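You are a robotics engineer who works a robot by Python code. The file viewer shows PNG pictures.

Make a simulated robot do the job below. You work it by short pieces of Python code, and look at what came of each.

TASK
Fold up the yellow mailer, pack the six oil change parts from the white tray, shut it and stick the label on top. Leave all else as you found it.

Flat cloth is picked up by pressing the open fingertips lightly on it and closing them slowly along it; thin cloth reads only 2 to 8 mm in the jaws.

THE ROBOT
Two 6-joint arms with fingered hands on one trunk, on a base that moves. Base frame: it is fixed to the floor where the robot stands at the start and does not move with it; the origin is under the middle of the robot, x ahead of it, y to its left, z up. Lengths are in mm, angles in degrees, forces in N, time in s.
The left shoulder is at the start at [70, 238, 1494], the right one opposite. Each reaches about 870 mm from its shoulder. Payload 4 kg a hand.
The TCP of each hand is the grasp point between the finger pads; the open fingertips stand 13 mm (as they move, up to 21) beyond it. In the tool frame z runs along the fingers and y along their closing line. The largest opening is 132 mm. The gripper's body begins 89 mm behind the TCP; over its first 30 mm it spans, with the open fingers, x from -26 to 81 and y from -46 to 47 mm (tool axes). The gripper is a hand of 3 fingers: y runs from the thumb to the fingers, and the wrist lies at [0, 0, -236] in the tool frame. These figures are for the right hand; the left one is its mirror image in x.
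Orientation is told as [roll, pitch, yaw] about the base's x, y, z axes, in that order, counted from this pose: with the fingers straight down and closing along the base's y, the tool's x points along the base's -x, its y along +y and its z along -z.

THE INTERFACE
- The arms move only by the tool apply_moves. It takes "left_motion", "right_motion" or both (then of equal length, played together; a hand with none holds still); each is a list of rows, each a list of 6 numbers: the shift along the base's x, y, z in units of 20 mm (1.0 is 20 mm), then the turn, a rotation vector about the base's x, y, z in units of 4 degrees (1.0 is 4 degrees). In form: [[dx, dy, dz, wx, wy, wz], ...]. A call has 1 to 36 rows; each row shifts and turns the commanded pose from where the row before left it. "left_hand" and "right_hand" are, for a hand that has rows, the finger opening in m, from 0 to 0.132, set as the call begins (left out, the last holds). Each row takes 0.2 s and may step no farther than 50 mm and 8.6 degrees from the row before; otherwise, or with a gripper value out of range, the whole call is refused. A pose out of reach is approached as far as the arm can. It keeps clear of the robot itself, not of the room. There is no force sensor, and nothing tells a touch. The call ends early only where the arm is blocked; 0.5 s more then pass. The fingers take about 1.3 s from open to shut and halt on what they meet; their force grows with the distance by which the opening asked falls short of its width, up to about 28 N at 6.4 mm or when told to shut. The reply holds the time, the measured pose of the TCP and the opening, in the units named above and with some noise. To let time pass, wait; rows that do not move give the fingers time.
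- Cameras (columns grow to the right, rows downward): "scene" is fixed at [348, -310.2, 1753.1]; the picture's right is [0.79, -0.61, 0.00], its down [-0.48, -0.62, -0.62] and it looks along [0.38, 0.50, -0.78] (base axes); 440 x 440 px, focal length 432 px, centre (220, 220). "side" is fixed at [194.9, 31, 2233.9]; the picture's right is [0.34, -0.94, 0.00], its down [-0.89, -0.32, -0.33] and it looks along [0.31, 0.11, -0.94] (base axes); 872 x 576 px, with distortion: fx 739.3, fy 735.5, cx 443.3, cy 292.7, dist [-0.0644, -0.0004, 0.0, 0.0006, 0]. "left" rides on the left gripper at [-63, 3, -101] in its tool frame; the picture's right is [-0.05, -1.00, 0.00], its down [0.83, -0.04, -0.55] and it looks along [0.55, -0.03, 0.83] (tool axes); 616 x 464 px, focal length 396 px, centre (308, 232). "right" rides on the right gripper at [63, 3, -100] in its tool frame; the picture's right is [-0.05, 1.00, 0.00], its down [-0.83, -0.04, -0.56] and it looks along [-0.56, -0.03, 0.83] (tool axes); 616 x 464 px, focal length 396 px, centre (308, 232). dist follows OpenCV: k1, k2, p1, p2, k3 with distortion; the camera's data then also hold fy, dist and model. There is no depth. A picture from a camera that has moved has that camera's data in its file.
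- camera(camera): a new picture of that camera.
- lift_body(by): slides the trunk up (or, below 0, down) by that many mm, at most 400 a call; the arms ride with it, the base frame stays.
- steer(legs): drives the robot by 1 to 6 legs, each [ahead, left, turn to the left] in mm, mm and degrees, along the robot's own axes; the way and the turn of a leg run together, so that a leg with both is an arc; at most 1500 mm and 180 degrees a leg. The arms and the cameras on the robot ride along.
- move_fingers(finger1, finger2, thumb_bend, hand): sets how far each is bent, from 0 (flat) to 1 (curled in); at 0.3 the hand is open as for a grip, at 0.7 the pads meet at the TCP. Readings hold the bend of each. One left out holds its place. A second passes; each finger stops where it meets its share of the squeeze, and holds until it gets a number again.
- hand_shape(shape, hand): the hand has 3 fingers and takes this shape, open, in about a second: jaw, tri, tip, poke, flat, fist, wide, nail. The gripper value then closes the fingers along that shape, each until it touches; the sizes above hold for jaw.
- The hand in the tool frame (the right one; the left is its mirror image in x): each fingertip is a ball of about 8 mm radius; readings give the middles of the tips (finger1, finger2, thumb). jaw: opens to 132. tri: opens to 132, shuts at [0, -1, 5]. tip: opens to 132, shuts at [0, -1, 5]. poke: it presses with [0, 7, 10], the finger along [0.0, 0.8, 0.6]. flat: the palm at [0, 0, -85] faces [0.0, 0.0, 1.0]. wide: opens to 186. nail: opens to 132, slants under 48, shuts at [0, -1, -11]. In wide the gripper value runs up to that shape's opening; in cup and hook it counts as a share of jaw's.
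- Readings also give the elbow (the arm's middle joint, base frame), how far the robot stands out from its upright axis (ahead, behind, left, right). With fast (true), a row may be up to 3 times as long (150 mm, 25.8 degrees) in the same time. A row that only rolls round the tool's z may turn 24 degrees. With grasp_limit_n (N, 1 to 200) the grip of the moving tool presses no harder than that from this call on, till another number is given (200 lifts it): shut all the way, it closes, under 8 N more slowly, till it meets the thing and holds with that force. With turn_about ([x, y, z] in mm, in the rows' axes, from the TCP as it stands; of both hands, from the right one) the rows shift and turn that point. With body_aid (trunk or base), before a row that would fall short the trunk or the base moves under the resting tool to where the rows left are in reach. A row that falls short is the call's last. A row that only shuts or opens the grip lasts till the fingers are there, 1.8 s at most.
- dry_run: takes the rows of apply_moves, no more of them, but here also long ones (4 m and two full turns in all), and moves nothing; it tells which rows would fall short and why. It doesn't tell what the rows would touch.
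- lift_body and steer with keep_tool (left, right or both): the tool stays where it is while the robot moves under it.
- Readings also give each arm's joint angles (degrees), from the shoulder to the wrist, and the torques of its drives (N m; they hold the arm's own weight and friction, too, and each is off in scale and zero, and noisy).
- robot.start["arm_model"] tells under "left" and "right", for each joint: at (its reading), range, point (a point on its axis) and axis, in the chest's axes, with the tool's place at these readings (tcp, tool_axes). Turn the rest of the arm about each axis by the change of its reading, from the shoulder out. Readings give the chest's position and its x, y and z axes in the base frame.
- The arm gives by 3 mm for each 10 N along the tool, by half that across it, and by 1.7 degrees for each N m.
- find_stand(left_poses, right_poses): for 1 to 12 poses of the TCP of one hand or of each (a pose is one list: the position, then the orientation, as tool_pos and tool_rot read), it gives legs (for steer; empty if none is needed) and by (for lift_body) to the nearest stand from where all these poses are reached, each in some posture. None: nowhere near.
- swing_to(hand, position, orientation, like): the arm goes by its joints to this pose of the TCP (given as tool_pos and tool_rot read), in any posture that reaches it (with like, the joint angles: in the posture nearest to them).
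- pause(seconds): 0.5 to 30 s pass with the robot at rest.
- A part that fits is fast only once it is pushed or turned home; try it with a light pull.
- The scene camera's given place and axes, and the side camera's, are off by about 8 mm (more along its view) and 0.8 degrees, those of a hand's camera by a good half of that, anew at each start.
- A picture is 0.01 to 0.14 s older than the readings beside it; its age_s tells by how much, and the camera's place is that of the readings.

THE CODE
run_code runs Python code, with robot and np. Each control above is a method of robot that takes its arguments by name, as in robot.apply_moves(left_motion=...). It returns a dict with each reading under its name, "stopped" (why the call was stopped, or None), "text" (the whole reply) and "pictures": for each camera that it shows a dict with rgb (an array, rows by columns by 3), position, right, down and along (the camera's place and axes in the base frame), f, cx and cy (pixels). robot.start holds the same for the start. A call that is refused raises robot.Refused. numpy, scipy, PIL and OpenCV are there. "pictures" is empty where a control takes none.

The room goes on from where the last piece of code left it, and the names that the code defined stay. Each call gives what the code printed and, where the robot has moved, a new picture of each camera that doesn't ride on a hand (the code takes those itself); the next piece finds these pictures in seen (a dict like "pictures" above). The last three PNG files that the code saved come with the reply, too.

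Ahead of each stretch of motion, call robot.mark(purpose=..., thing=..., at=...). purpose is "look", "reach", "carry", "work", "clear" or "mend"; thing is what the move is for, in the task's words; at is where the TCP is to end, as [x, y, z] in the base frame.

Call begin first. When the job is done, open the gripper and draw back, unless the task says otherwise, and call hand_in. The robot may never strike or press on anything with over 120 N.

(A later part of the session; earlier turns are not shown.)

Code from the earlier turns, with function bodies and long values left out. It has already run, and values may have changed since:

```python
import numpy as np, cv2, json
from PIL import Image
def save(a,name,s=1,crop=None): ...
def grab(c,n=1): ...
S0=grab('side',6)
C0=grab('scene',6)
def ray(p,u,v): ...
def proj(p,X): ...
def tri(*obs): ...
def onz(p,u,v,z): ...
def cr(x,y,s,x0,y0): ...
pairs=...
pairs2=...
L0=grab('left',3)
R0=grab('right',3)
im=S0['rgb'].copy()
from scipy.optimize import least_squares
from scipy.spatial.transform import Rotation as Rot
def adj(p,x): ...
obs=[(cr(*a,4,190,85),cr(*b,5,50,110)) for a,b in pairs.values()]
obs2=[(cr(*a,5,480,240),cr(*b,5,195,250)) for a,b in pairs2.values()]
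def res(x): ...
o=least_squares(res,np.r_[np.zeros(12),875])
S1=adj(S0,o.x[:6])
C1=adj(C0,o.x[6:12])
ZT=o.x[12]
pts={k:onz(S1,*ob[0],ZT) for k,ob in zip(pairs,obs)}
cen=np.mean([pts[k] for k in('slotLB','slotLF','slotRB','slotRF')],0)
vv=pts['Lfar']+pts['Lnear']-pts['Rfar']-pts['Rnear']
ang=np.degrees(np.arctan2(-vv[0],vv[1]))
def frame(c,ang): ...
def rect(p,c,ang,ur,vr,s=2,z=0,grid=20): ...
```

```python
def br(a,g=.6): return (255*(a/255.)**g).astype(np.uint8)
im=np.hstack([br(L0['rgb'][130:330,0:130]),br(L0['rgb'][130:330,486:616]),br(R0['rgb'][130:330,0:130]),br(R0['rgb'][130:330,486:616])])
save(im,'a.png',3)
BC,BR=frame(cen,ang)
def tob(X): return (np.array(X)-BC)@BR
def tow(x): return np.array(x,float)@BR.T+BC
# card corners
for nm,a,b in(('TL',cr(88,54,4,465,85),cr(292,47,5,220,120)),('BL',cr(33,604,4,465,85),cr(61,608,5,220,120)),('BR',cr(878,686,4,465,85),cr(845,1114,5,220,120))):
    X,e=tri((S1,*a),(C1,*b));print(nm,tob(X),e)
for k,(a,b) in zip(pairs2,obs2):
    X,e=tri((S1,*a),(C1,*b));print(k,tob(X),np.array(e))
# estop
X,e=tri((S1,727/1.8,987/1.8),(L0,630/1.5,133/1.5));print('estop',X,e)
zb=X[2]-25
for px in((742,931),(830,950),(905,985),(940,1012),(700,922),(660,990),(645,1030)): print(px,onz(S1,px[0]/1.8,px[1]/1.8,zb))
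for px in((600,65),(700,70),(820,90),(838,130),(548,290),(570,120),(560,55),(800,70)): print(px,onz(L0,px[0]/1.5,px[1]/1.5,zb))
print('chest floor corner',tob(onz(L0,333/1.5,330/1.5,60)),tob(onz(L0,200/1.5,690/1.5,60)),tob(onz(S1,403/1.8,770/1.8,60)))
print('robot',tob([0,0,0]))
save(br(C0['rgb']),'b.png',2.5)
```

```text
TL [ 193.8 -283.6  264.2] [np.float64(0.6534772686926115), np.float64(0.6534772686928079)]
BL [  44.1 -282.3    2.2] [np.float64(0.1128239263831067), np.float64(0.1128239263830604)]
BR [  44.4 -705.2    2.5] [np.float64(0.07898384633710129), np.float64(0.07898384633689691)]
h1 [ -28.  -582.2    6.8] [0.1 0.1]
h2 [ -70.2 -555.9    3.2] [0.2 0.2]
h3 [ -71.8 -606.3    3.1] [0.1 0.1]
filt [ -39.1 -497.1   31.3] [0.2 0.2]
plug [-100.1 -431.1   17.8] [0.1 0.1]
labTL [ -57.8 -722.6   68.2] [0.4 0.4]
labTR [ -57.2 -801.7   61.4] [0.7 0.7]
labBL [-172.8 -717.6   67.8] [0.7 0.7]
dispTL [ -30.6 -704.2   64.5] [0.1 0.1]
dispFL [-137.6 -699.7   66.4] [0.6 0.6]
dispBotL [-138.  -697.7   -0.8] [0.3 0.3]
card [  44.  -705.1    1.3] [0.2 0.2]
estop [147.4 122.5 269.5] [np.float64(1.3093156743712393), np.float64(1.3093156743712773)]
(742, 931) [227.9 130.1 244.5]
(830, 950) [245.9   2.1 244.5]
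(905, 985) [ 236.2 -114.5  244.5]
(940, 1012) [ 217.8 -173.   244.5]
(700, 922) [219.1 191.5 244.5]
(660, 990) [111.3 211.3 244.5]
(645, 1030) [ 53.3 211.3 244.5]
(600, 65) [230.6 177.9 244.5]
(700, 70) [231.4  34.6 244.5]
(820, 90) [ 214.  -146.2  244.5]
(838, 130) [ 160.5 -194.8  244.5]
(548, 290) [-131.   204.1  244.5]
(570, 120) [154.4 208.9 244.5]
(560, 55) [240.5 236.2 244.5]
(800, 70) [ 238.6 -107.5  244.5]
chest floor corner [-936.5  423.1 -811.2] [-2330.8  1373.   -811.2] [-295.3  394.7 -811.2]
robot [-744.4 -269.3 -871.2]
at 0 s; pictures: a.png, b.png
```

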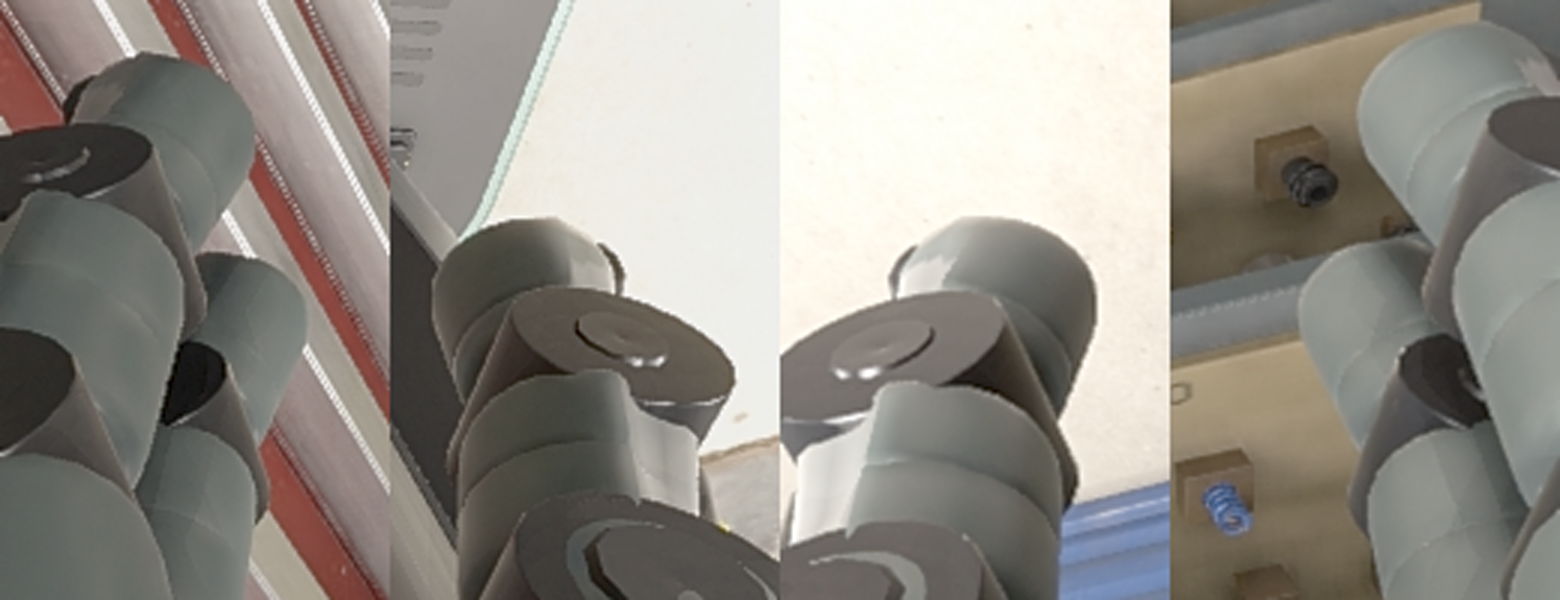

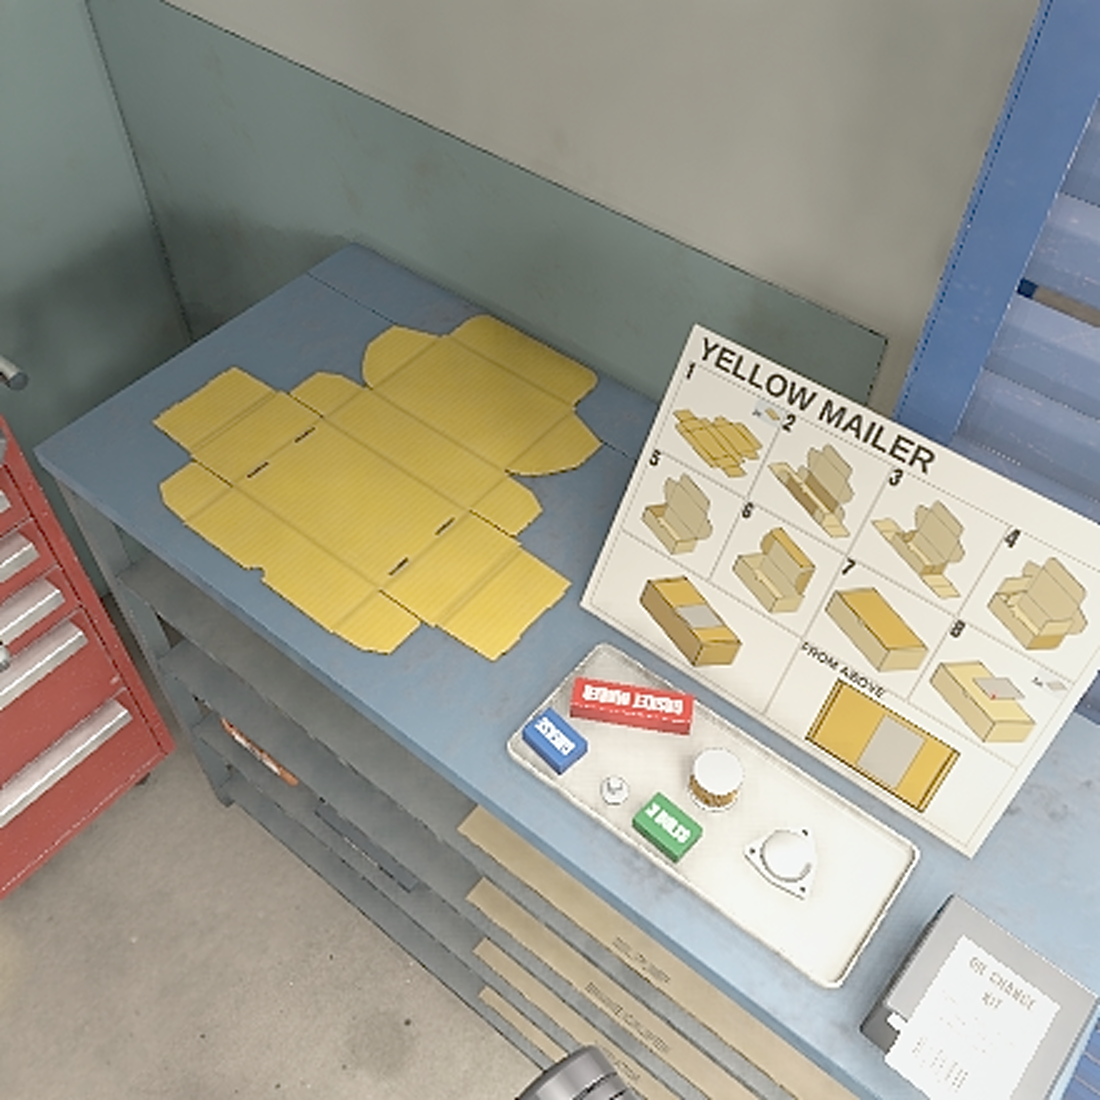

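```python
AM=robot.start['arm_model']
def rv(a,deg): 
    a=np.array(a,float);return Rot.from_rotvec(a/np.linalg.norm(a)*np.radians(deg)).as_matrix()
JI=[0,1,3,4,5,6]
def fk(h,q):
    m=AM[h];R=np.eye(3);t=np.zeros(3);P=[]
    for i in range(7):
        p=np.array(m['point'][i]);P.append(R@p+t)
        if i==2: continue
        Ri=rv(m['axis'][i],q[i]-m['at'][i]);t=t+R@(p-Ri@p);R=R@Ri
    return R@np.array(m['tcp'])+t,R@np.array(m['tool_axes']).T,P
R0T=np.diag([-1.,1,-1])
def rpy2R(r): return Rot.from_euler('xyz',r,degrees=True).as_matrix()@R0T
def R2rpy(R): return Rot.from_matrix(R@R0T.T).as_euler('xyz',degrees=True)
def ik(h,pos,R,q0,chest):
    cp,cR=chest;pos=cR.T@(pos-cp);R=cR.T@R
    rg=np.array(AM[h]['range'])[JI]
    def f(x):
        q=np.zeros(7);q[JI]=x;p,r,_=fk(h,q)
        return np.r_[p-pos,Rot.from_matrix(r@R.T).as_rotvec()*200]
    x0=np.clip(np.array(q0,float)[JI],rg[:,0]+.01,rg[:,1]-.01)
    o=least_squares(f,x0,bounds=(rg[:,0],rg[:,1]),max_nfev=60)
    q=np.zeros(7);q[JI]=o.x
    return q,np.linalg.norm(o.fun),np.min(np.minimum(o.x-rg[:,0],rg[:,1]-o.x))
def ori(z,y):
    # tool axes given in box frame -> rotation in box frame
    z=np.array(z,float);z/=np.linalg.norm(z);y=np.array(y,float);y-=z*(y@z);y/=np.linalg.norm(y)
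    return np.stack([np.cross(y,z),y,z],1)
def chest_at(u,v,h=1494): 
    p=tow([u,v,0]);p[2]=h;return p,BR
QD={'right':[20,20,0,85,0,-85,-90],'left':[20,20,0,85,0,-85,90]}
def tryik(h,p,Rb,chest,q0=None):
    best=None
    seeds=[q0] if q0 is not None else [[20,20,0,85,a,-70,b] for a in(0,) for b in(-120,0,120)]
    for s in seeds:
        q,e,m=ik(h,tow(p),BR@Rb,s,chest)
        if best is None or (round(e),-m)<(round(best[1]),-best[2]):best=(q,e,m)
    return best
for st in((-470,-30,1494),(-470,-30,1440),(-500,-30,1440)):
  ch=chest_at(*st);print(st)
  for h,p,z,y in[('right',(0,0,10),(0,0,-1),(0,1,0)),('right',(0,0,10),(0,0,-1),(1,0,0)),('right',(0,0,10),(0,0,-1),(-1,0,0)),('right',(140,-110,10),(0,0,-1),(0,1,0)),('right',(140,-110,10),(0,0,-1),(1,0,0)),
    ('left',(0,0,10),(0,0,-1),(0,1,0)),('left',(0,0,10),(0,0,-1),(0,-1,0)),('left',(0,0,10),(0,0,-1),(1,0,0)),('left',(0,0,10),(0,0,-1),(-1,0,0)),('left',(0,260,10),(0,0,-1),(0,1,0)),('right',(-50,-600,10),(0,0,-1),(0,1,0)),('right',(-160,-760,68),(1,0,-.3),(0,0,1)),('right',(-100,0,70),(1,0,-.3),(0,0,1))]:
    q,e,m=tryik(h,p,ori(z,y),ch);print(h,p,z,y,q,round(e,1),round(m))
```

```text
(-470, -30, 1494)
right (0, 0, 10) (0, 0, -1) (0, 1, 0) [ 32.4 -23.    0.   29.  -15.1 -68.1 -70.3] 30.8 0
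right (0, 0, 10) (0, 0, -1) (1, 0, 0) [ 32.5 -23.    0.   28.9 -15.1 -68.   19.7] 30.7 0
right (0, 0, 10) (0, 0, -1) (-1, 0, 0) [  32.3  -23.     0.    29.1  -15.1  -68.1 -160.4] 30.7 0
right (140, -110, 10) (0, 0, -1) (0, 1, 0) [ 48.4 -13.4   0.   10.7 -10.1 -54.8 -74.9] 29.4 9
right (140, -110, 10) (0, 0, -1) (1, 0, 0) [ 48.4 -13.4   0.   10.8 -10.1 -54.8  15.1] 29.4 9
left (0, 0, 10) (0, 0, -1) (0, 1, 0) [ 17.1 -23.    0.   55.9 -22.2 -75.8 102.9] 2.3 0
left (0, 0, 10) (0, 0, -1) (0, -1, 0) [ 17.1 -23.    0.   56.  -22.1 -75.8 -77.1] 2.3 0
left (0, 0, 10) (0, 0, -1) (1, 0, 0) [ 17.1 -23.    0.   55.9 -22.1 -75.8  12.9] 2.4 0
left (0, 0, 10) (0, 0, -1) (-1, 0, 0) [  17.1  -23.     0.    56.   -22.2  -75.8 -167.1] 2.3 0
left (0, 260, 10) (0, 0, -1) (0, 1, 0) [ 11.7   6.7   0.   70.4   6.7 -82.3  87.7] 0.0 30
right (-50, -600, 10) (0, 0, -1) (0, 1, 0) [  17.    35.6    0.    43.6   36.5  -68.8 -116.8] 0.0 42
right (-160, -760, 68) (1, 0, -0.3) (0, 0, 1) [-4.7 45.3  0.  10.7 -9.2 63.5 47.7] 35.1 9
right (-100, 0, 70) (1, 0, -0.3) (0, 0, 1) [ -27.4  -23.     0.    68.3  146.2  -35.2 -172. ] 62.6 0
(-470, -30, 1440)
right (0, 0, 10) (0, 0, -1) (0, 1, 0) [ 26.3 -23.    0.   49.3 -11.5 -83.1 -76.5] 48.5 0
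right (0, 0, 10) (0, 0, -1) (1, 0, 0) [ 26.4 -23.    0.   49.3 -11.5 -83.1  13.6] 48.4 0
right (0, 0, 10) (0, 0, -1) (-1, 0, 0) [  26.3  -23.     0.    49.4  -11.5  -83.1 -166.5] 48.4 0
right (140, -110, 10) (0, 0, -1) (0, 1, 0) [ 53.3 -14.1   0.   10.8  -9.2 -63.6 -74.7] 8.4 9
right (140, -110, 10) (0, 0, -1) (1, 0, 0) [ 53.3 -14.1   0.   10.8  -9.2 -63.6  15.3] 8.4 9
left (0, 0, 10) (0, 0, -1) (0, 1, 0) [ 16.2 -23.    0.   67.1 -18.5 -86.9  98.5] 18.7 0
left (0, 0, 10) (0, 0, -1) (0, -1, 0) [ 16.2 -23.    0.   67.2 -18.5 -87.  -81.5] 18.8 0
left (0, 0, 10) (0, 0, -1) (1, 0, 0) [ 16.2 -23.    0.   67.2 -18.5 -87.    8.5] 18.8 0
left (0, 0, 10) (0, 0, -1) (-1, 0, 0) [  16.2  -23.     0.    67.2  -18.5  -87.  -171.5] 18.7 0
left (0, 260, 10) (0, 0, -1) (0, 1, 0) [ 10.2   7.8   0.   82.1   7.7 -92.4  88.9] 0.0 23
right (-50, -600, 10) (0, 0, -1) (0, 1, 0) [  10.4   41.     0.    59.8   41.3  -77.5 -109.7] 0.0 37
right (-160, -760, 68) (1, 0, -0.3) (0, 0, 1) [-5.8 48.8  0.  10.7 -8.7 69.9 51. ] 10.5 9
right (-100, 0, 70) (1, 0, -0.3) (0, 0, 1) [ -30.3  -23.     0.    74.2  142.7  -39.2 -170.8] 81.9 0
(-500, -30, 1440)
right (0, 0, 10) (0, 0, -1) (0, 1, 0) [ 34.8 -23.    0.   36.5 -12.4 -78.1 -72.6] 36.4 0
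right (0, 0, 10) (0, 0, -1) (1, 0, 0) [ 34.8 -23.    0.   36.4 -12.4 -78.1  17.4] 36.4 0
right (0, 0, 10) (0, 0, -1) (-1, 0, 0) [  34.8  -23.     0.    36.6  -12.4  -78.1 -162.7] 36.4 0
right (140, -110, 10) (0, 0, -1) (0, 1, 0) [ 54.  -13.5   0.   10.8  -8.6 -60.6 -75.4] 26.2 9
right (140, -110, 10) (0, 0, -1) (1, 0, 0) [ 54.  -13.5   0.   10.7  -8.6 -60.6  14.6] 26.2 9
left (0, 0, 10) (0, 0, -1) (0, 1, 0) [ 21.7 -23.    0.   59.7 -19.9 -84.4 101.3] 7.8 0
left (0, 0, 10) (0, 0, -1) (0, -1, 0) [ 21.7 -23.    0.   59.8 -19.9 -84.4 -78.7] 7.8 0
left (0, 0, 10) (0, 0, -1) (1, 0, 0) [ 21.7 -23.    0.   59.7 -19.9 -84.4  11.3] 7.9 0
left (0, 0, 10) (0, 0, -1) (-1, 0, 0) [  21.7  -23.     0.    59.8  -19.9  -84.4 -168.7] 7.8 0
left (0, 260, 10) (0, 0, -1) (0, 1, 0) [ 16.    7.1   0.   74.5   6.9 -90.7  88.1] 0.0 24
right (-50, -600, 10) (0, 0, -1) (0, 1, 0) [  18.9   37.6    0.    51.    36.2  -77.4 -113.2] 0.0 38
right (-160, -760, 68) (1, 0, -0.3) (0, 0, 1) [ -1.7  48.7   0.   10.7 -12.1  67.1  51.9] 11.6 9
right (-100, 0, 70) (1, 0, -0.3) (0, 0, 1) [ -26.2  -23.     0.    72.9  143.2  -35.8 -170.6] 79.6 0
at 0 s; pictures: none, as the robot has not moved
```

```python
from scipy.spatial.transform import Slerp
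ST=dict(robot.start);CMD={};LOG=[]
def meas(h,st=None):
    st=st or ST;return np.array(st[h+'_tool_pos'],float),rpy2R(st[h+'_tool_rot'])
def sync(h=None):
    for k in([h] if h else['left','right']):CMD[k]=meas(k)
sync()
def chest(): return np.array(ST['chest position']),np.array(ST['chest axes']).T
def W(p,Rb): return tow(p),BR@Rb
def B(pose): return tob(pose[0]),BR.T@pose[1]
def rdist(a,b): return np.degrees(Rot.from_matrix(b@a.T).magnitude())
def path(start,wps,n=None,v=35,w=7.0,ease=True):
    """start, wps: world poses; each wp may carry its own (v,w) as third entry. returns dense poses, one per row"""
    ps=[start]+[(x[0],x[1]) for x in wps];T=[0]
    for i,x in enumerate(wps):
        vv=x[2] if len(x)>2 else v
        T.append(T[-1]+max(np.linalg.norm(ps[i+1][0]-ps[i][0])/vv,rdist(ps[i][1],ps[i+1][1])/w,1e-3))
    T=np.array(T);need=int(np.ceil(T[-1]+(1 if ease else 0)-1e-6))
    n=max(n or 0,need,1)
    sp=np.ones(n)
    if ease and n>2: sp[0]=sp[-1]=.5
    s=np.cumsum(sp)/sp.sum()*T[-1];s[-1]=T[-1]
    sl=Slerp(T,Rot.from_matrix(np.array([p[1] for p in ps])));Pp=np.array([p[0] for p in ps])
    return [(np.array([np.interp(t,T,Pp[:,k]) for k in range(3)]),sl(min(t,T[-1])).as_matrix()) for t in s]
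def rows(start,ds):
    out=[];a=start
    for b in ds:
        out.append([float(x) for x in np.r_[(b[0]-a[0])/20,np.degrees(Rot.from_matrix(b[1]@a[1].T).as_rotvec())/4]]);a=b
    return out
def ikcheck(h,ds,ch=None,q=None,quiet=False):
    ch=ch or chest();q=np.array(ST[h+'_joint angles']) if q is None else q;worst=(0,999,0);bad=[]
    for i,(p,R) in enumerate(ds):
        q2,e,m=ik(h,p,R,q,ch);j=np.abs(q2-q).max();q=q2
        if e>1.5:bad.append((i,round(e)))
        worst=(max(worst[0],e),min(worst[1],m),max(worst[2],j))
    if not quiet:print(h,'rows',len(ds),'ik err %.1f margin %.0f maxstep %.0f'%worst,'end q',q.round(),bad[:8])
    return q,worst
def show(hs=('left','right')):
    for h in hs:
        p,R=B(meas(h));c,Rc=B(CMD[h])
        print(h,'box pos',p,'meas-cmd',p-c,'rot dev',np.degrees(Rot.from_matrix(R@Rc.T).as_rotvec()),'w',ST[h+'_width'],ST[h+'_shape'],'q',ST[h+'_joint angles'],'tq',ST[h+'_joint torques'])
def upd(r):
    global ST
    ST={**ST,**r};LOG.append({k:v for k,v in r.items() if k!='pictures'})
    if r.get('stopped'):print('STOPPED:',r['stopped'])
    return r
def play(L=None,R=None,lh=None,rh=None,dry=False,**kw):
    """L,R dense world poses"""
    D={h:d for h,d in(('left',L),('right',R)) if d}
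    n=max(len(d) for d in D.values())
    D={h:list(d)+[d[-1]]*(n-len(d)) for h,d in D.items()}
    if dry:
        for h in D:ikcheck(h,D[h])
        r=robot.dry_run(**{h+'_motion':rows(CMD[h],D[h][:36]) for h in D});print(r['text']);return r
    for i in range(0,n,36):
        a={h+'_motion':rows(CMD[h],D[h][i:i+36]) for h in D}
        if i==0:
            if lh is not None:a['left_hand']=lh/1000
            if rh is not None:a['right_hand']=rh/1000
        r=upd(robot.apply_moves(**a,**kw))
        for h in D:CMD[h]=D[h][min(i+35,n-1)]
        if r.get('stopped'):print(r['text']);break
    return r
def both(lw,rw,**kw):
    n=max(len(path(CMD['left'],lw,**kw)),len(path(CMD['right'],rw,**kw)))
    return path(CMD['left'],lw,n,**kw),path(CMD['right'],rw,n,**kw)
def mark(p,t,at): robot.mark(purpose=p,thing=t,at=[float(x) for x in at])
def lean(side,back,y):
    # wrist displaced to +v by 'side' deg and toward the robot by 'back' deg
    return ori((np.tan(np.radians(back)),-np.tan(np.radians(side)),-1),y)
U0,V0=-480,0
ch=chest_at(U0,V0,1494)
for h,p,Rb in[('left',(0,60,10),lean(20,10,(-.7,.7,0))),('left',(0,60,10),lean(25,0,(-.7,.7,0))),('left',(0,60,10),lean(25,10,(-.7,-.7,0))),('right',(-120,-50,10),lean(-15,15,(1,0,0))),('right',(-120,-60,10),lean(-10,15,(1,0,0))),('right',(-120,-80,10),lean(0,15,(1,0,0))),('right',(-30,-60,60),lean(-20,15,(1,0,0))),('right',(100,-150,10),lean(-15,10,(0,1,0))),('right',(0,-240,10),lean(-15,10,(0,1,0))),('right',(0,-30,60),lean(-20,10,(0,1,0)))]:
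    q,e,m=tryik(h,p,Rb,ch);print(h,p,q,round(e,1),round(m))
print('left wall',tob(onz(S1,245/1.8,410/1.8,0)), 'chest top corner',[tob(onz(S1,193/1.8,522/1.8,z)) for z in(900,950,1000)])
```

```text
left (0, 60, 10) [  7.4 -12.4   0.   71.2   7.9 -69.  134.8] 0.0 11
left (0, 60, 10) [ 15.4  -8.8   0.   60.7  17.1 -76.  136. ] 0.0 14
left (0, 60, 10) [   7.8   -9.8    0.    70.    16.   -68.8 -141.4] 0.0 13
right (-120, -50, 10) [-18.6 -23.    0.   94.7  -5.1 -62.5  -6.3] 2.0 0
right (-120, -60, 10) [-18.4 -23.    0.   94.8  -8.9 -62.5  -5.8] 8.9 0
right (-120, -80, 10) [-17.8 -23.    0.   94.3 -17.1 -62.3  -4.3] 22.0 0
right (-30, -60, 60) [ -3.7 -17.1   0.   91.6   3.2 -74.   -1.2] 0.0 6
right (100, -150, 10) [ 28.7  -2.9   0.   44.   13.5 -63.2 -95.2] 0.0 20
right (0, -240, 10) [  6.3   8.2   0.   74.9  24.1 -72.7 -97. ] 0.0 31
right (0, -30, 60) [  5.8 -18.7   0.   80.5   1.  -76.7 -91.6] 0.0 4
left wall [ 335.8  843.3 -871.2] chest top corner [array([-154.9,  412.4,   28.8]), array([-169.5,  386.1,   78.8]), array([-184.2,  359.9,  128.8])]
at 0 s; pictures: none, as the robot has not moved
```

```python
U0,V0=-500,0
rp=np.array(ST['robot x, y, heading']);RR=rv((0,0,1),rp[2])
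def pre(p,Rb): return RR@(np.array(p,float)-[U0,V0,0])+[rp[0],rp[1],ZT],RR@Rb
RLh=lean(22,5,(-.7,.7,0));RRf=lean(-18,12,(1,0,0))
Lp=pre((-10,80,170),RLh);Rp=pre((-150,-80,150),RRf)
L,R=both([Lp],[Rp])
play(L,R,dry=True)
tg=tow([U0,V0,0])[:2];d=RR[:2,:2].T@(tg-rp[:2]);th=np.radians(ang-rp[2])
V=np.array([[np.sin(th),-(1-np.cos(th))],[1-np.cos(th),np.sin(th)]])/th
leg=list(np.linalg.solve(V,d))+[np.degrees(th)];print(tg,leg)
```

```text
left rows 15 ik err 0.0 margin 2 maxstep 14 end q [  12.  -13.    0.   96.    9. -102.  141.] []
right rows 15 ik err 10.5 margin 0 maxstep 7 end q [-20. -23.   0. 123.  -0. -93.  -8.] [(13, 6), (14, 10)]
left hand would fall short: row 14, 15 (row 14: the arm would meet the robot's body; short by 25.0 mm and 4.0 degrees; no clear posture reaches the last pose from here; it does with the base -100.0 mm ahead and 0.0 to the left; it does with the tool turned by [-10.0, -10.0, 3.0] degrees about the base axes; with body_aid the robot looks for a place from which the rows are in reach)
right hand would fall short: row 10, 11, 12, 13, 14, 15 (row 10: the arm would meet the robot's body; short by 9.0 mm and 4.0 degrees; no clear posture reaches the last pose from here; it does with the base 71.0 mm ahead and 71.0 to the left; it does with the tool turned by [15.0, -1.0, 3.0] degrees about the base axes; with body_aid the robot looks for a place from which the rows are in reach)
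left fingertips at the last pose, as now bent (base frame): [[445.0, 128.0, 1012.0], [429.0, 111.0, 1018.0], [544.0, 27.0, 1063.0]]
right fingertips at the last pose, as now bent (base frame): [[425.0, -76.0, 1035.0], [425.0, -98.0, 1028.0], [279.0, -78.0, 1004.0]]
[173.6 319.6] [np.float64(209.01200281936192), np.float64(299.8223126205164), np.float64(13.82494668656964)]
at 0 s; pictures: scene, side
```

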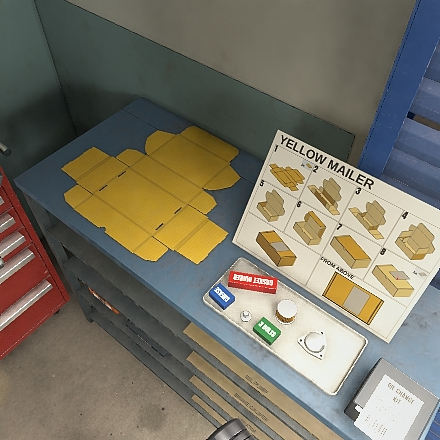

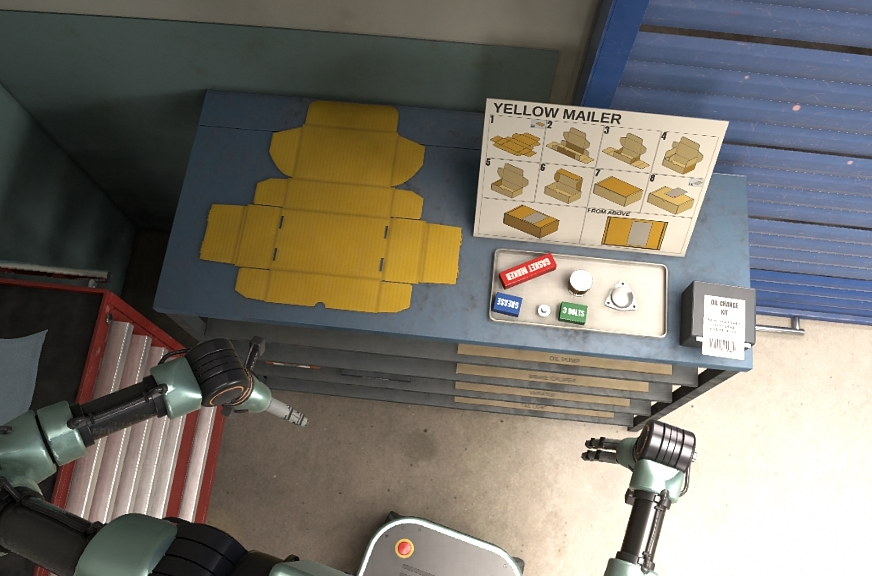

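```python
def drypose(h,pose):
    r=robot.dry_run(**{h+'_motion':rows(CMD[h],[pose])});return r['text']
cp,cR=chest()
for el in(50,85):
  for j1 in(-20,-10,0,10,20,30,40):
    lo,hi=-23,8
    for it in range(5):
        j2=(lo+hi)/2
        p,R,_=fk('right',[j1,j2,0,el,0,-min(100,j1+el),-90])
        t=drypose('right',(cp+cR@p,cR@R))
        if 'fall short' in t and 'would' in t: lo=j2
        else: hi=j2
    print(el,j1,round(hi,1))
print(t)
```

```text
50 -20 -9.4
50 -10 -10.4
50 0 -10.4
50 10 -9.4
50 20 -9.4
50 30 -12.3
50 40 -14.3
85 -20 -10.4
85 -10 -10.4
85 0 -9.4
85 10 -9.4
85 20 -10.4
85 30 -13.3
85 40 -15.2
right hand would fall short: row 1 (row 1: the arm would meet the robot's body; short by 139.0 mm and 10.0 degrees; another posture of the arm reaches the last pose; with body_aid the robot looks for a place from which the rows are in reach)
right fingertips at the last pose, as now bent (base frame): [[637.0, 2.0, 1236.0], [659.0, 3.0, 1247.0], [675.0, -141.0, 1210.0]]
at 0 s; pictures: scene, side
```

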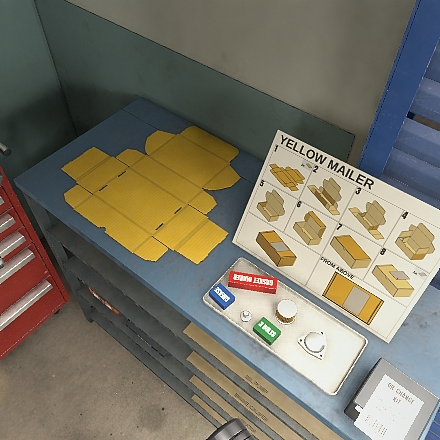

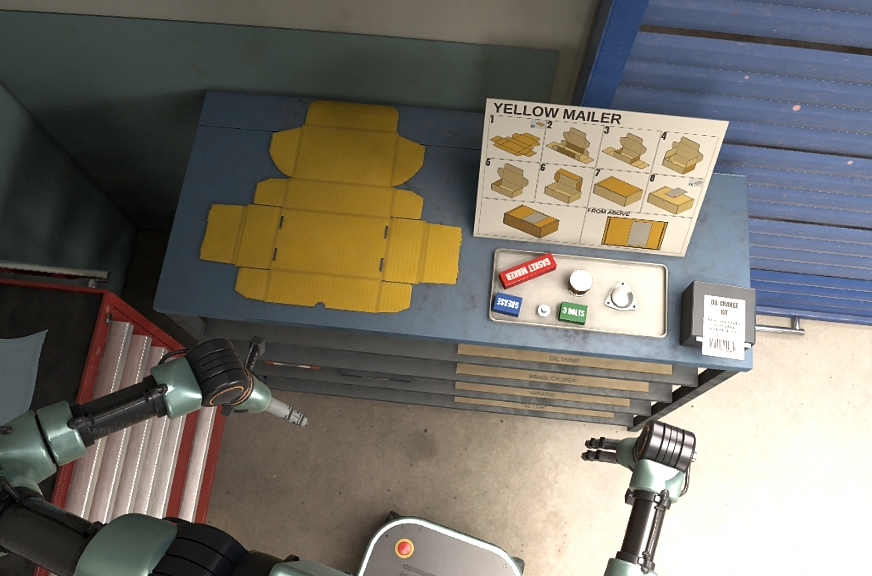

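```python
import copy
AM=copy.deepcopy(AM)
for h in AM: AM[h]['range'][1][0]=-9.3
def scoop(lam,psi):
    # thumb-side lean lam; scoop direction (thumb->fingers) has azimuth psi from +u (ccw)
    d=np.array([np.cos(np.radians(psi)),np.sin(np.radians(psi)),0]);l=np.radians(lam)
    return ori(d*np.sin(l)+np.array([0,0,-np.cos(l)]),d*np.cos(l)+np.array([0,0,np.sin(l)]))
U0,V0=-480,-20
for H in(1494,1450):
  ch=chest_at(U0,V0,H);print(H)
  for h,p,Rb in[('left',(-125,90,15),scoop(30,-45)),('left',(-125,90,90),scoop(30,-50)),('left',(-30,80,70),scoop(30,-45)),('left',(105,165,15),scoop(30,-90)),('left',(105,165,15),scoop(45,-90)),('left',(0,250,15),scoop(30,-90)),('left',(0,110,25),scoop(12,-90)),('left',(0,50,80),scoop(30,-90)),('right',(10,-40,12),lean(-42,0,(1,0,0))),('right',(10,-60,130),lean(-40,0,(1,0,0)))]:
    q,e,m=tryik(h,p,Rb,ch);print(h,p,q,round(e,1),round(m))
Lp=pre((-135,110,120),scoop(30,-45));Rp=pre((10,-70,140),lean(-38,0,(1,0,0)))
L,R=both([Lp],[pre((-40,-180,140),lean(-15,0,(.5,.8,0))),Rp])
play(L,R,dry=True)
tg=tow([U0,V0,0])[:2];d=RR[:2,:2].T@(tg-rp[:2])
leg=[float(x) for x in list(np.linalg.solve(V,d))+[np.degrees(th)]];print(tg,leg)
print([tob(p[0]).round() for p in R])
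```

```text
1494
left (-125, 90, 15) [-23.2  -8.4   0.  100.1  17.5 -57.9 -56.6] 0.0 1
left (-125, 90, 90) [-24.5  -9.3   0.  114.8  16.8 -73.  -57.7] 0.9 0
left (-30, 80, 70) [ -8.4  -9.3   0.   97.8  14.1 -69.4 -50.8] 2.4 0
left (105, 165, 15) [  46.1    5.5    0.    10.7   37.6  -62.1 -112.8] 14.6 9
left (105, 165, 15) [  43.4    8.8    0.    10.7   54.   -65.4 -122.4] 34.6 9
left (0, 250, 15) [  18.5   16.4    0.    52.6   46.3  -80.  -107.7] 0.0 26
left (0, 110, 25) [ 13.3  -7.2   0.   70.1   5.  -83.2 -88.9] 0.0 2
left (0, 50, 80) [ 12.3  -6.6   0.   76.7  23.6 -88.5 -89.1] 0.0 3
right (10, -40, 12) [ 21.3  -6.2   0.   45.5  38.9 -70.2 -12.5] 0.0 3
right (10, -60, 130) [ 13.8  -6.6   0.   79.5  33.5 -91.9   3.2] 0.0 3
1450
left (-125, 90, 15) [-25.1  -9.3   0.  109.4  16.4 -65.3 -54.9] 2.5 0
left (-125, 90, 90) [-24.5  -9.3   0.  122.5  17.2 -80.7 -55.6] 5.2 0
left (-30, 80, 70) [ -8.4  -9.3   0.  105.6  14.6 -77.2 -49.1] 7.0 0
left (105, 165, 15) [  42.4    6.2    0.    25.4   36.1  -74.1 -106.4] 0.0 15
left (105, 165, 15) [  46.7    9.8    0.    10.7   53.4  -71.9 -120.4] 15.8 9
left (0, 250, 15) [  15.    18.4    0.    65.3   47.8  -86.5 -100.8] 0.0 28
left (0, 110, 25) [ 12.1  -8.1   0.   79.6   4.1 -91.5 -88.2] 0.0 1
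left (0, 50, 80) [ 11.9  -7.4   0.   85.1  23.  -95.9 -85.9] 0.0 2
right (10, -40, 12) [ 16.8  -7.    0.   60.7  36.1 -78.6  -5.7] 0.0 2
right (10, -60, 130) [ 14.1  -7.4   0.   87.   33.2 -98.4   7.6] 0.0 2
left rows 21 ik err 0.0 margin 0 maxstep 10 end q [-28.  -9.   0. 123.  16. -75. -52.] []
right rows 21 ik err 0.0 margin 4 maxstep 5 end q [ 14.  -6.   0.  83.  32. -95.   5.] []
every row is in reach
left fingertips at the last pose, as now bent (base frame): [[383.0, 70.0, 1026.0], [400.0, 87.0, 1026.0], [300.0, 170.0, 952.0]]
right fingertips at the last pose, as now bent (base frame): [[566.0, -42.0, 1016.0], [566.0, -61.0, 1001.0], [417.0, -52.0, 1009.0]]
[197.7 304.9] [231.3277814678166, 282.3323507439282, 13.82494668656964]
[array([-379., -596.,   38.]), array([-376., -587.,   53.]), array([-372., -578.,   67.]), array([-368., -569.,   82.]), array([-365., -559.,   97.]), array([-361., -550.,  112.]), array([-357., -541.,  126.]), array([-354., -532.,  140.]), array([-348., -524.,  140.]), array([-342., -517.,  140.]), array([-336., -509.,  140.]), array([-330., -502.,  140.]), array([-324., -494.,  140.]), array([-318., -487.,  140.]), array([-312., -479.,  140.]), array([-306., -471.,  140.]), array([-300., -464.,  140.]), array([-294., -456.,  140.]), array([-288., -449.,  140.]), array([-282., -441.,  140.]), array([-279., -437.,  140.])]
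at 0 s; pictures: scene, side
```

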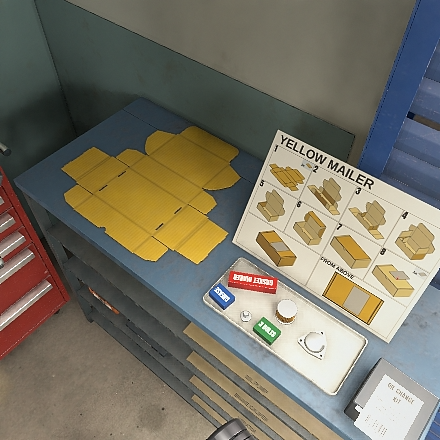

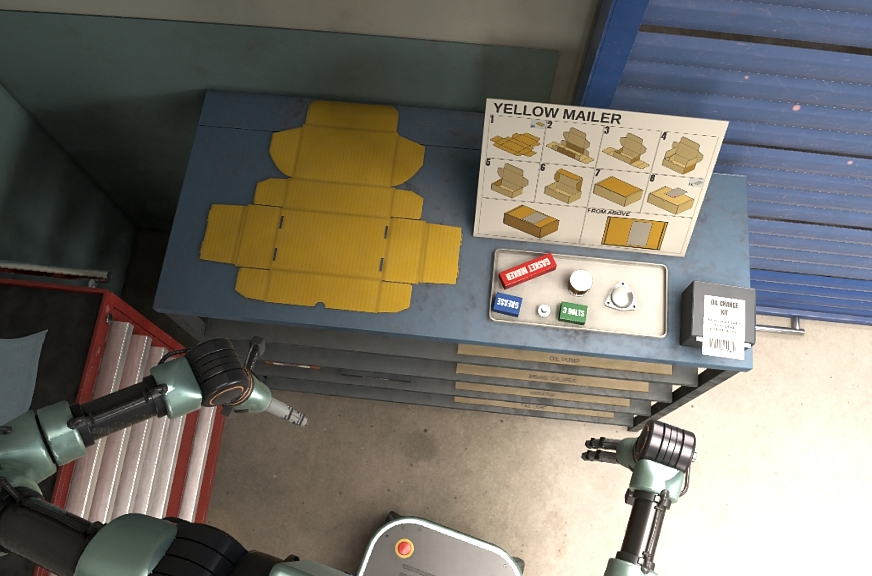

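```python
U0,V0=-475,-30
Lp=pre((-130,110,120),scoop(30,-45));Rp=pre((10,-75,140),lean(-38,0,(1,0,0)))
L,R=both([Lp],[Rp],v=40,w=8.3)
mark('reach','yellow mailer',tow((-130,110,120)))
r=upd(robot.hand_shape(shape='nail',hand='left'));print(r['left_fingertips'],r['left_bend'],r['left_width'])
r=play(L,R,lh=46);print(r['text'])
PL1=grab('left',2);PR1=grab('right',2);PS1=grab('side',2);PC1=grab('scene',2);ST1=dict(ST)
tg=tow([U0,V0,0])[:2];d=RR[:2,:2].T@(tg-rp[:2])
leg=[float(x) for x in list(np.linalg.solve(V,d))+[np.degrees(th)]]
r=upd(robot.steer(legs=[leg]));print(r['text']);sync()
PL2=grab('left',3);PR2=grab('right',3);PS2=grab('side',3);PC2=grab('scene',3);ST2=dict(ST)
show()
save(br(PL2['rgb'],.8),'a.png',2);save(br(PR2['rgb'],.8),'b.png',2);save(np.hstack([PL1['rgb'],PR1['rgb']]),'c.png',1.2)
```

```text
[[-11.6, 73.7, 5.0], [11.7, 73.8, 5.0], [-0.4, -75.0, 4.3]] [0.3, 0.3, 0.3] 132.2
time_s: 5.6
left_tool_pos: [346.2, 136.4, 993.6]
left_tool_rot: [29.9, -0.2, -134.8]
left_width: 47.6
left_shape: nail
left_bend: [0.6, 0.6, 0.42]
left_fingertips: [[-12.3, 30.8, -10.6], [12.5, 31.3, -11.8], [-0.4, -32.3, -12.1]]
left_joint angles: [-28.4, -6.3, 0.0, 123.9, 17.2, -75.6, -50.2]
left_joint torques: [0.09, -0.76, -0.15, 6.62, 0.32, 0.17, 0.01]
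left_elbow: [-57.5, 201.8, 1199.4]
right_tool_pos: [485.3, -50.1, 1010.8]
right_tool_rot: [0.1, 38.0, -90.4]
right_width: 131.9
right_shape: jaw
right_bend: [0.3, 0.3, 0.3]
right_fingertips: [[11.6, 74.0, 4.9], [-11.8, 74.0, 4.8], [0.3, -75.2, 4.1]]
right_joint angles: [12.2, -6.3, 0.0, 84.7, 31.9, -94.8, 5.0]
right_joint torques: [9.77, -1.77, -0.21, 5.49, 0.46, 0.17, -0.04]
right_elbow: [169.8, -199.4, 1188.4]
left joints allow a turn about the tool's z of: [120.0, -220.0]
right joints allow a turn about the tool's z of: [160.0, -170.0]
trunk travel left (down, up): [-940.0, 0.0]
robot x, y, heading: [2.0, -2.1, -0.1]
stands out: [569.0, 235.0, 298.0, 298.0]
chest position: [1.4, -0.7, 1494.1]
chest axes: [[1.0, 0.0, -0.0013], [0.0, 1.0, -0.0001], [0.0013, 0.0001, 1.0]]
time_s: 8.5
left_tool_pos: [502.2, 516.5, 994.3]
left_tool_rot: [29.9, -0.2, -120.6]
left_width: 47.6
left_shape: nail
left_bend: [0.6, 0.6, 0.42]
left_fingertips: [[-12.3, 30.8, -10.6], [12.5, 31.3, -11.8], [-0.4, -32.3, -12.1]]
left_joint angles: [-28.4, -6.3, 0.0, 123.8, 17.2, -75.5, -50.2]
left_joint torques: [-0.02, -1.19, -0.1, 6.95, 0.36, 0.28, -0.06]
left_elbow: [95.8, 482.1, 1202.3]
right_tool_pos: [682.5, 370.8, 1010.0]
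right_tool_rot: [0.0, 37.9, -76.0]
right_width: 131.9
right_shape: jaw
right_bend: [0.3, 0.3, 0.3]
right_fingertips: [[11.6, 74.0, 4.9], [-11.8, 74.0, 4.8], [0.3, -75.2, 4.1]]
right_joint angles: [12.2, -6.3, 0.0, 84.8, 31.9, -94.9, 5.0]
right_joint torques: [9.55, -2.97, -0.08, 5.73, 0.36, 0.09, -0.01]
right_elbow: [411.0, 144.9, 1188.1]
trunk travel left (down, up): [-940.0, 0.0]
robot x, y, heading: [198.4, 299.3, 14.4]
stands out: [569.0, 271.0, 299.0, 298.0]
chest position: [201.4, 301.1, 1493.7]
chest axes: [[0.9693, 0.2459, -0.0019], [-0.2459, 0.9693, -0.0004], [0.0017, 0.0008, 1.0]]
left box pos [-134.   113.3  123.1] meas-cmd [0. 0. 0.] rot dev [0. 0. 0.] w 47.6 nail q [-28.4, -6.3, 0.0, 123.8, 17.2, -75.5, -50.2] tq [-0.02, -1.19, -0.1, 6.95, 0.36, 0.28, -0.06]
right box pos [  6.6 -71.  138.8] meas-cmd [0. 0. 0.] rot dev [0. 0. 0.] w 131.9 jaw q [12.2, -6.3, 0.0, 84.8, 31.9, -94.9, 5.0] tq [9.55, -2.97, -0.08, 5.73, 0.36, 0.09, -0.01]
at 9 s; pictures: scene, side, a.png, b.png, c.png
```

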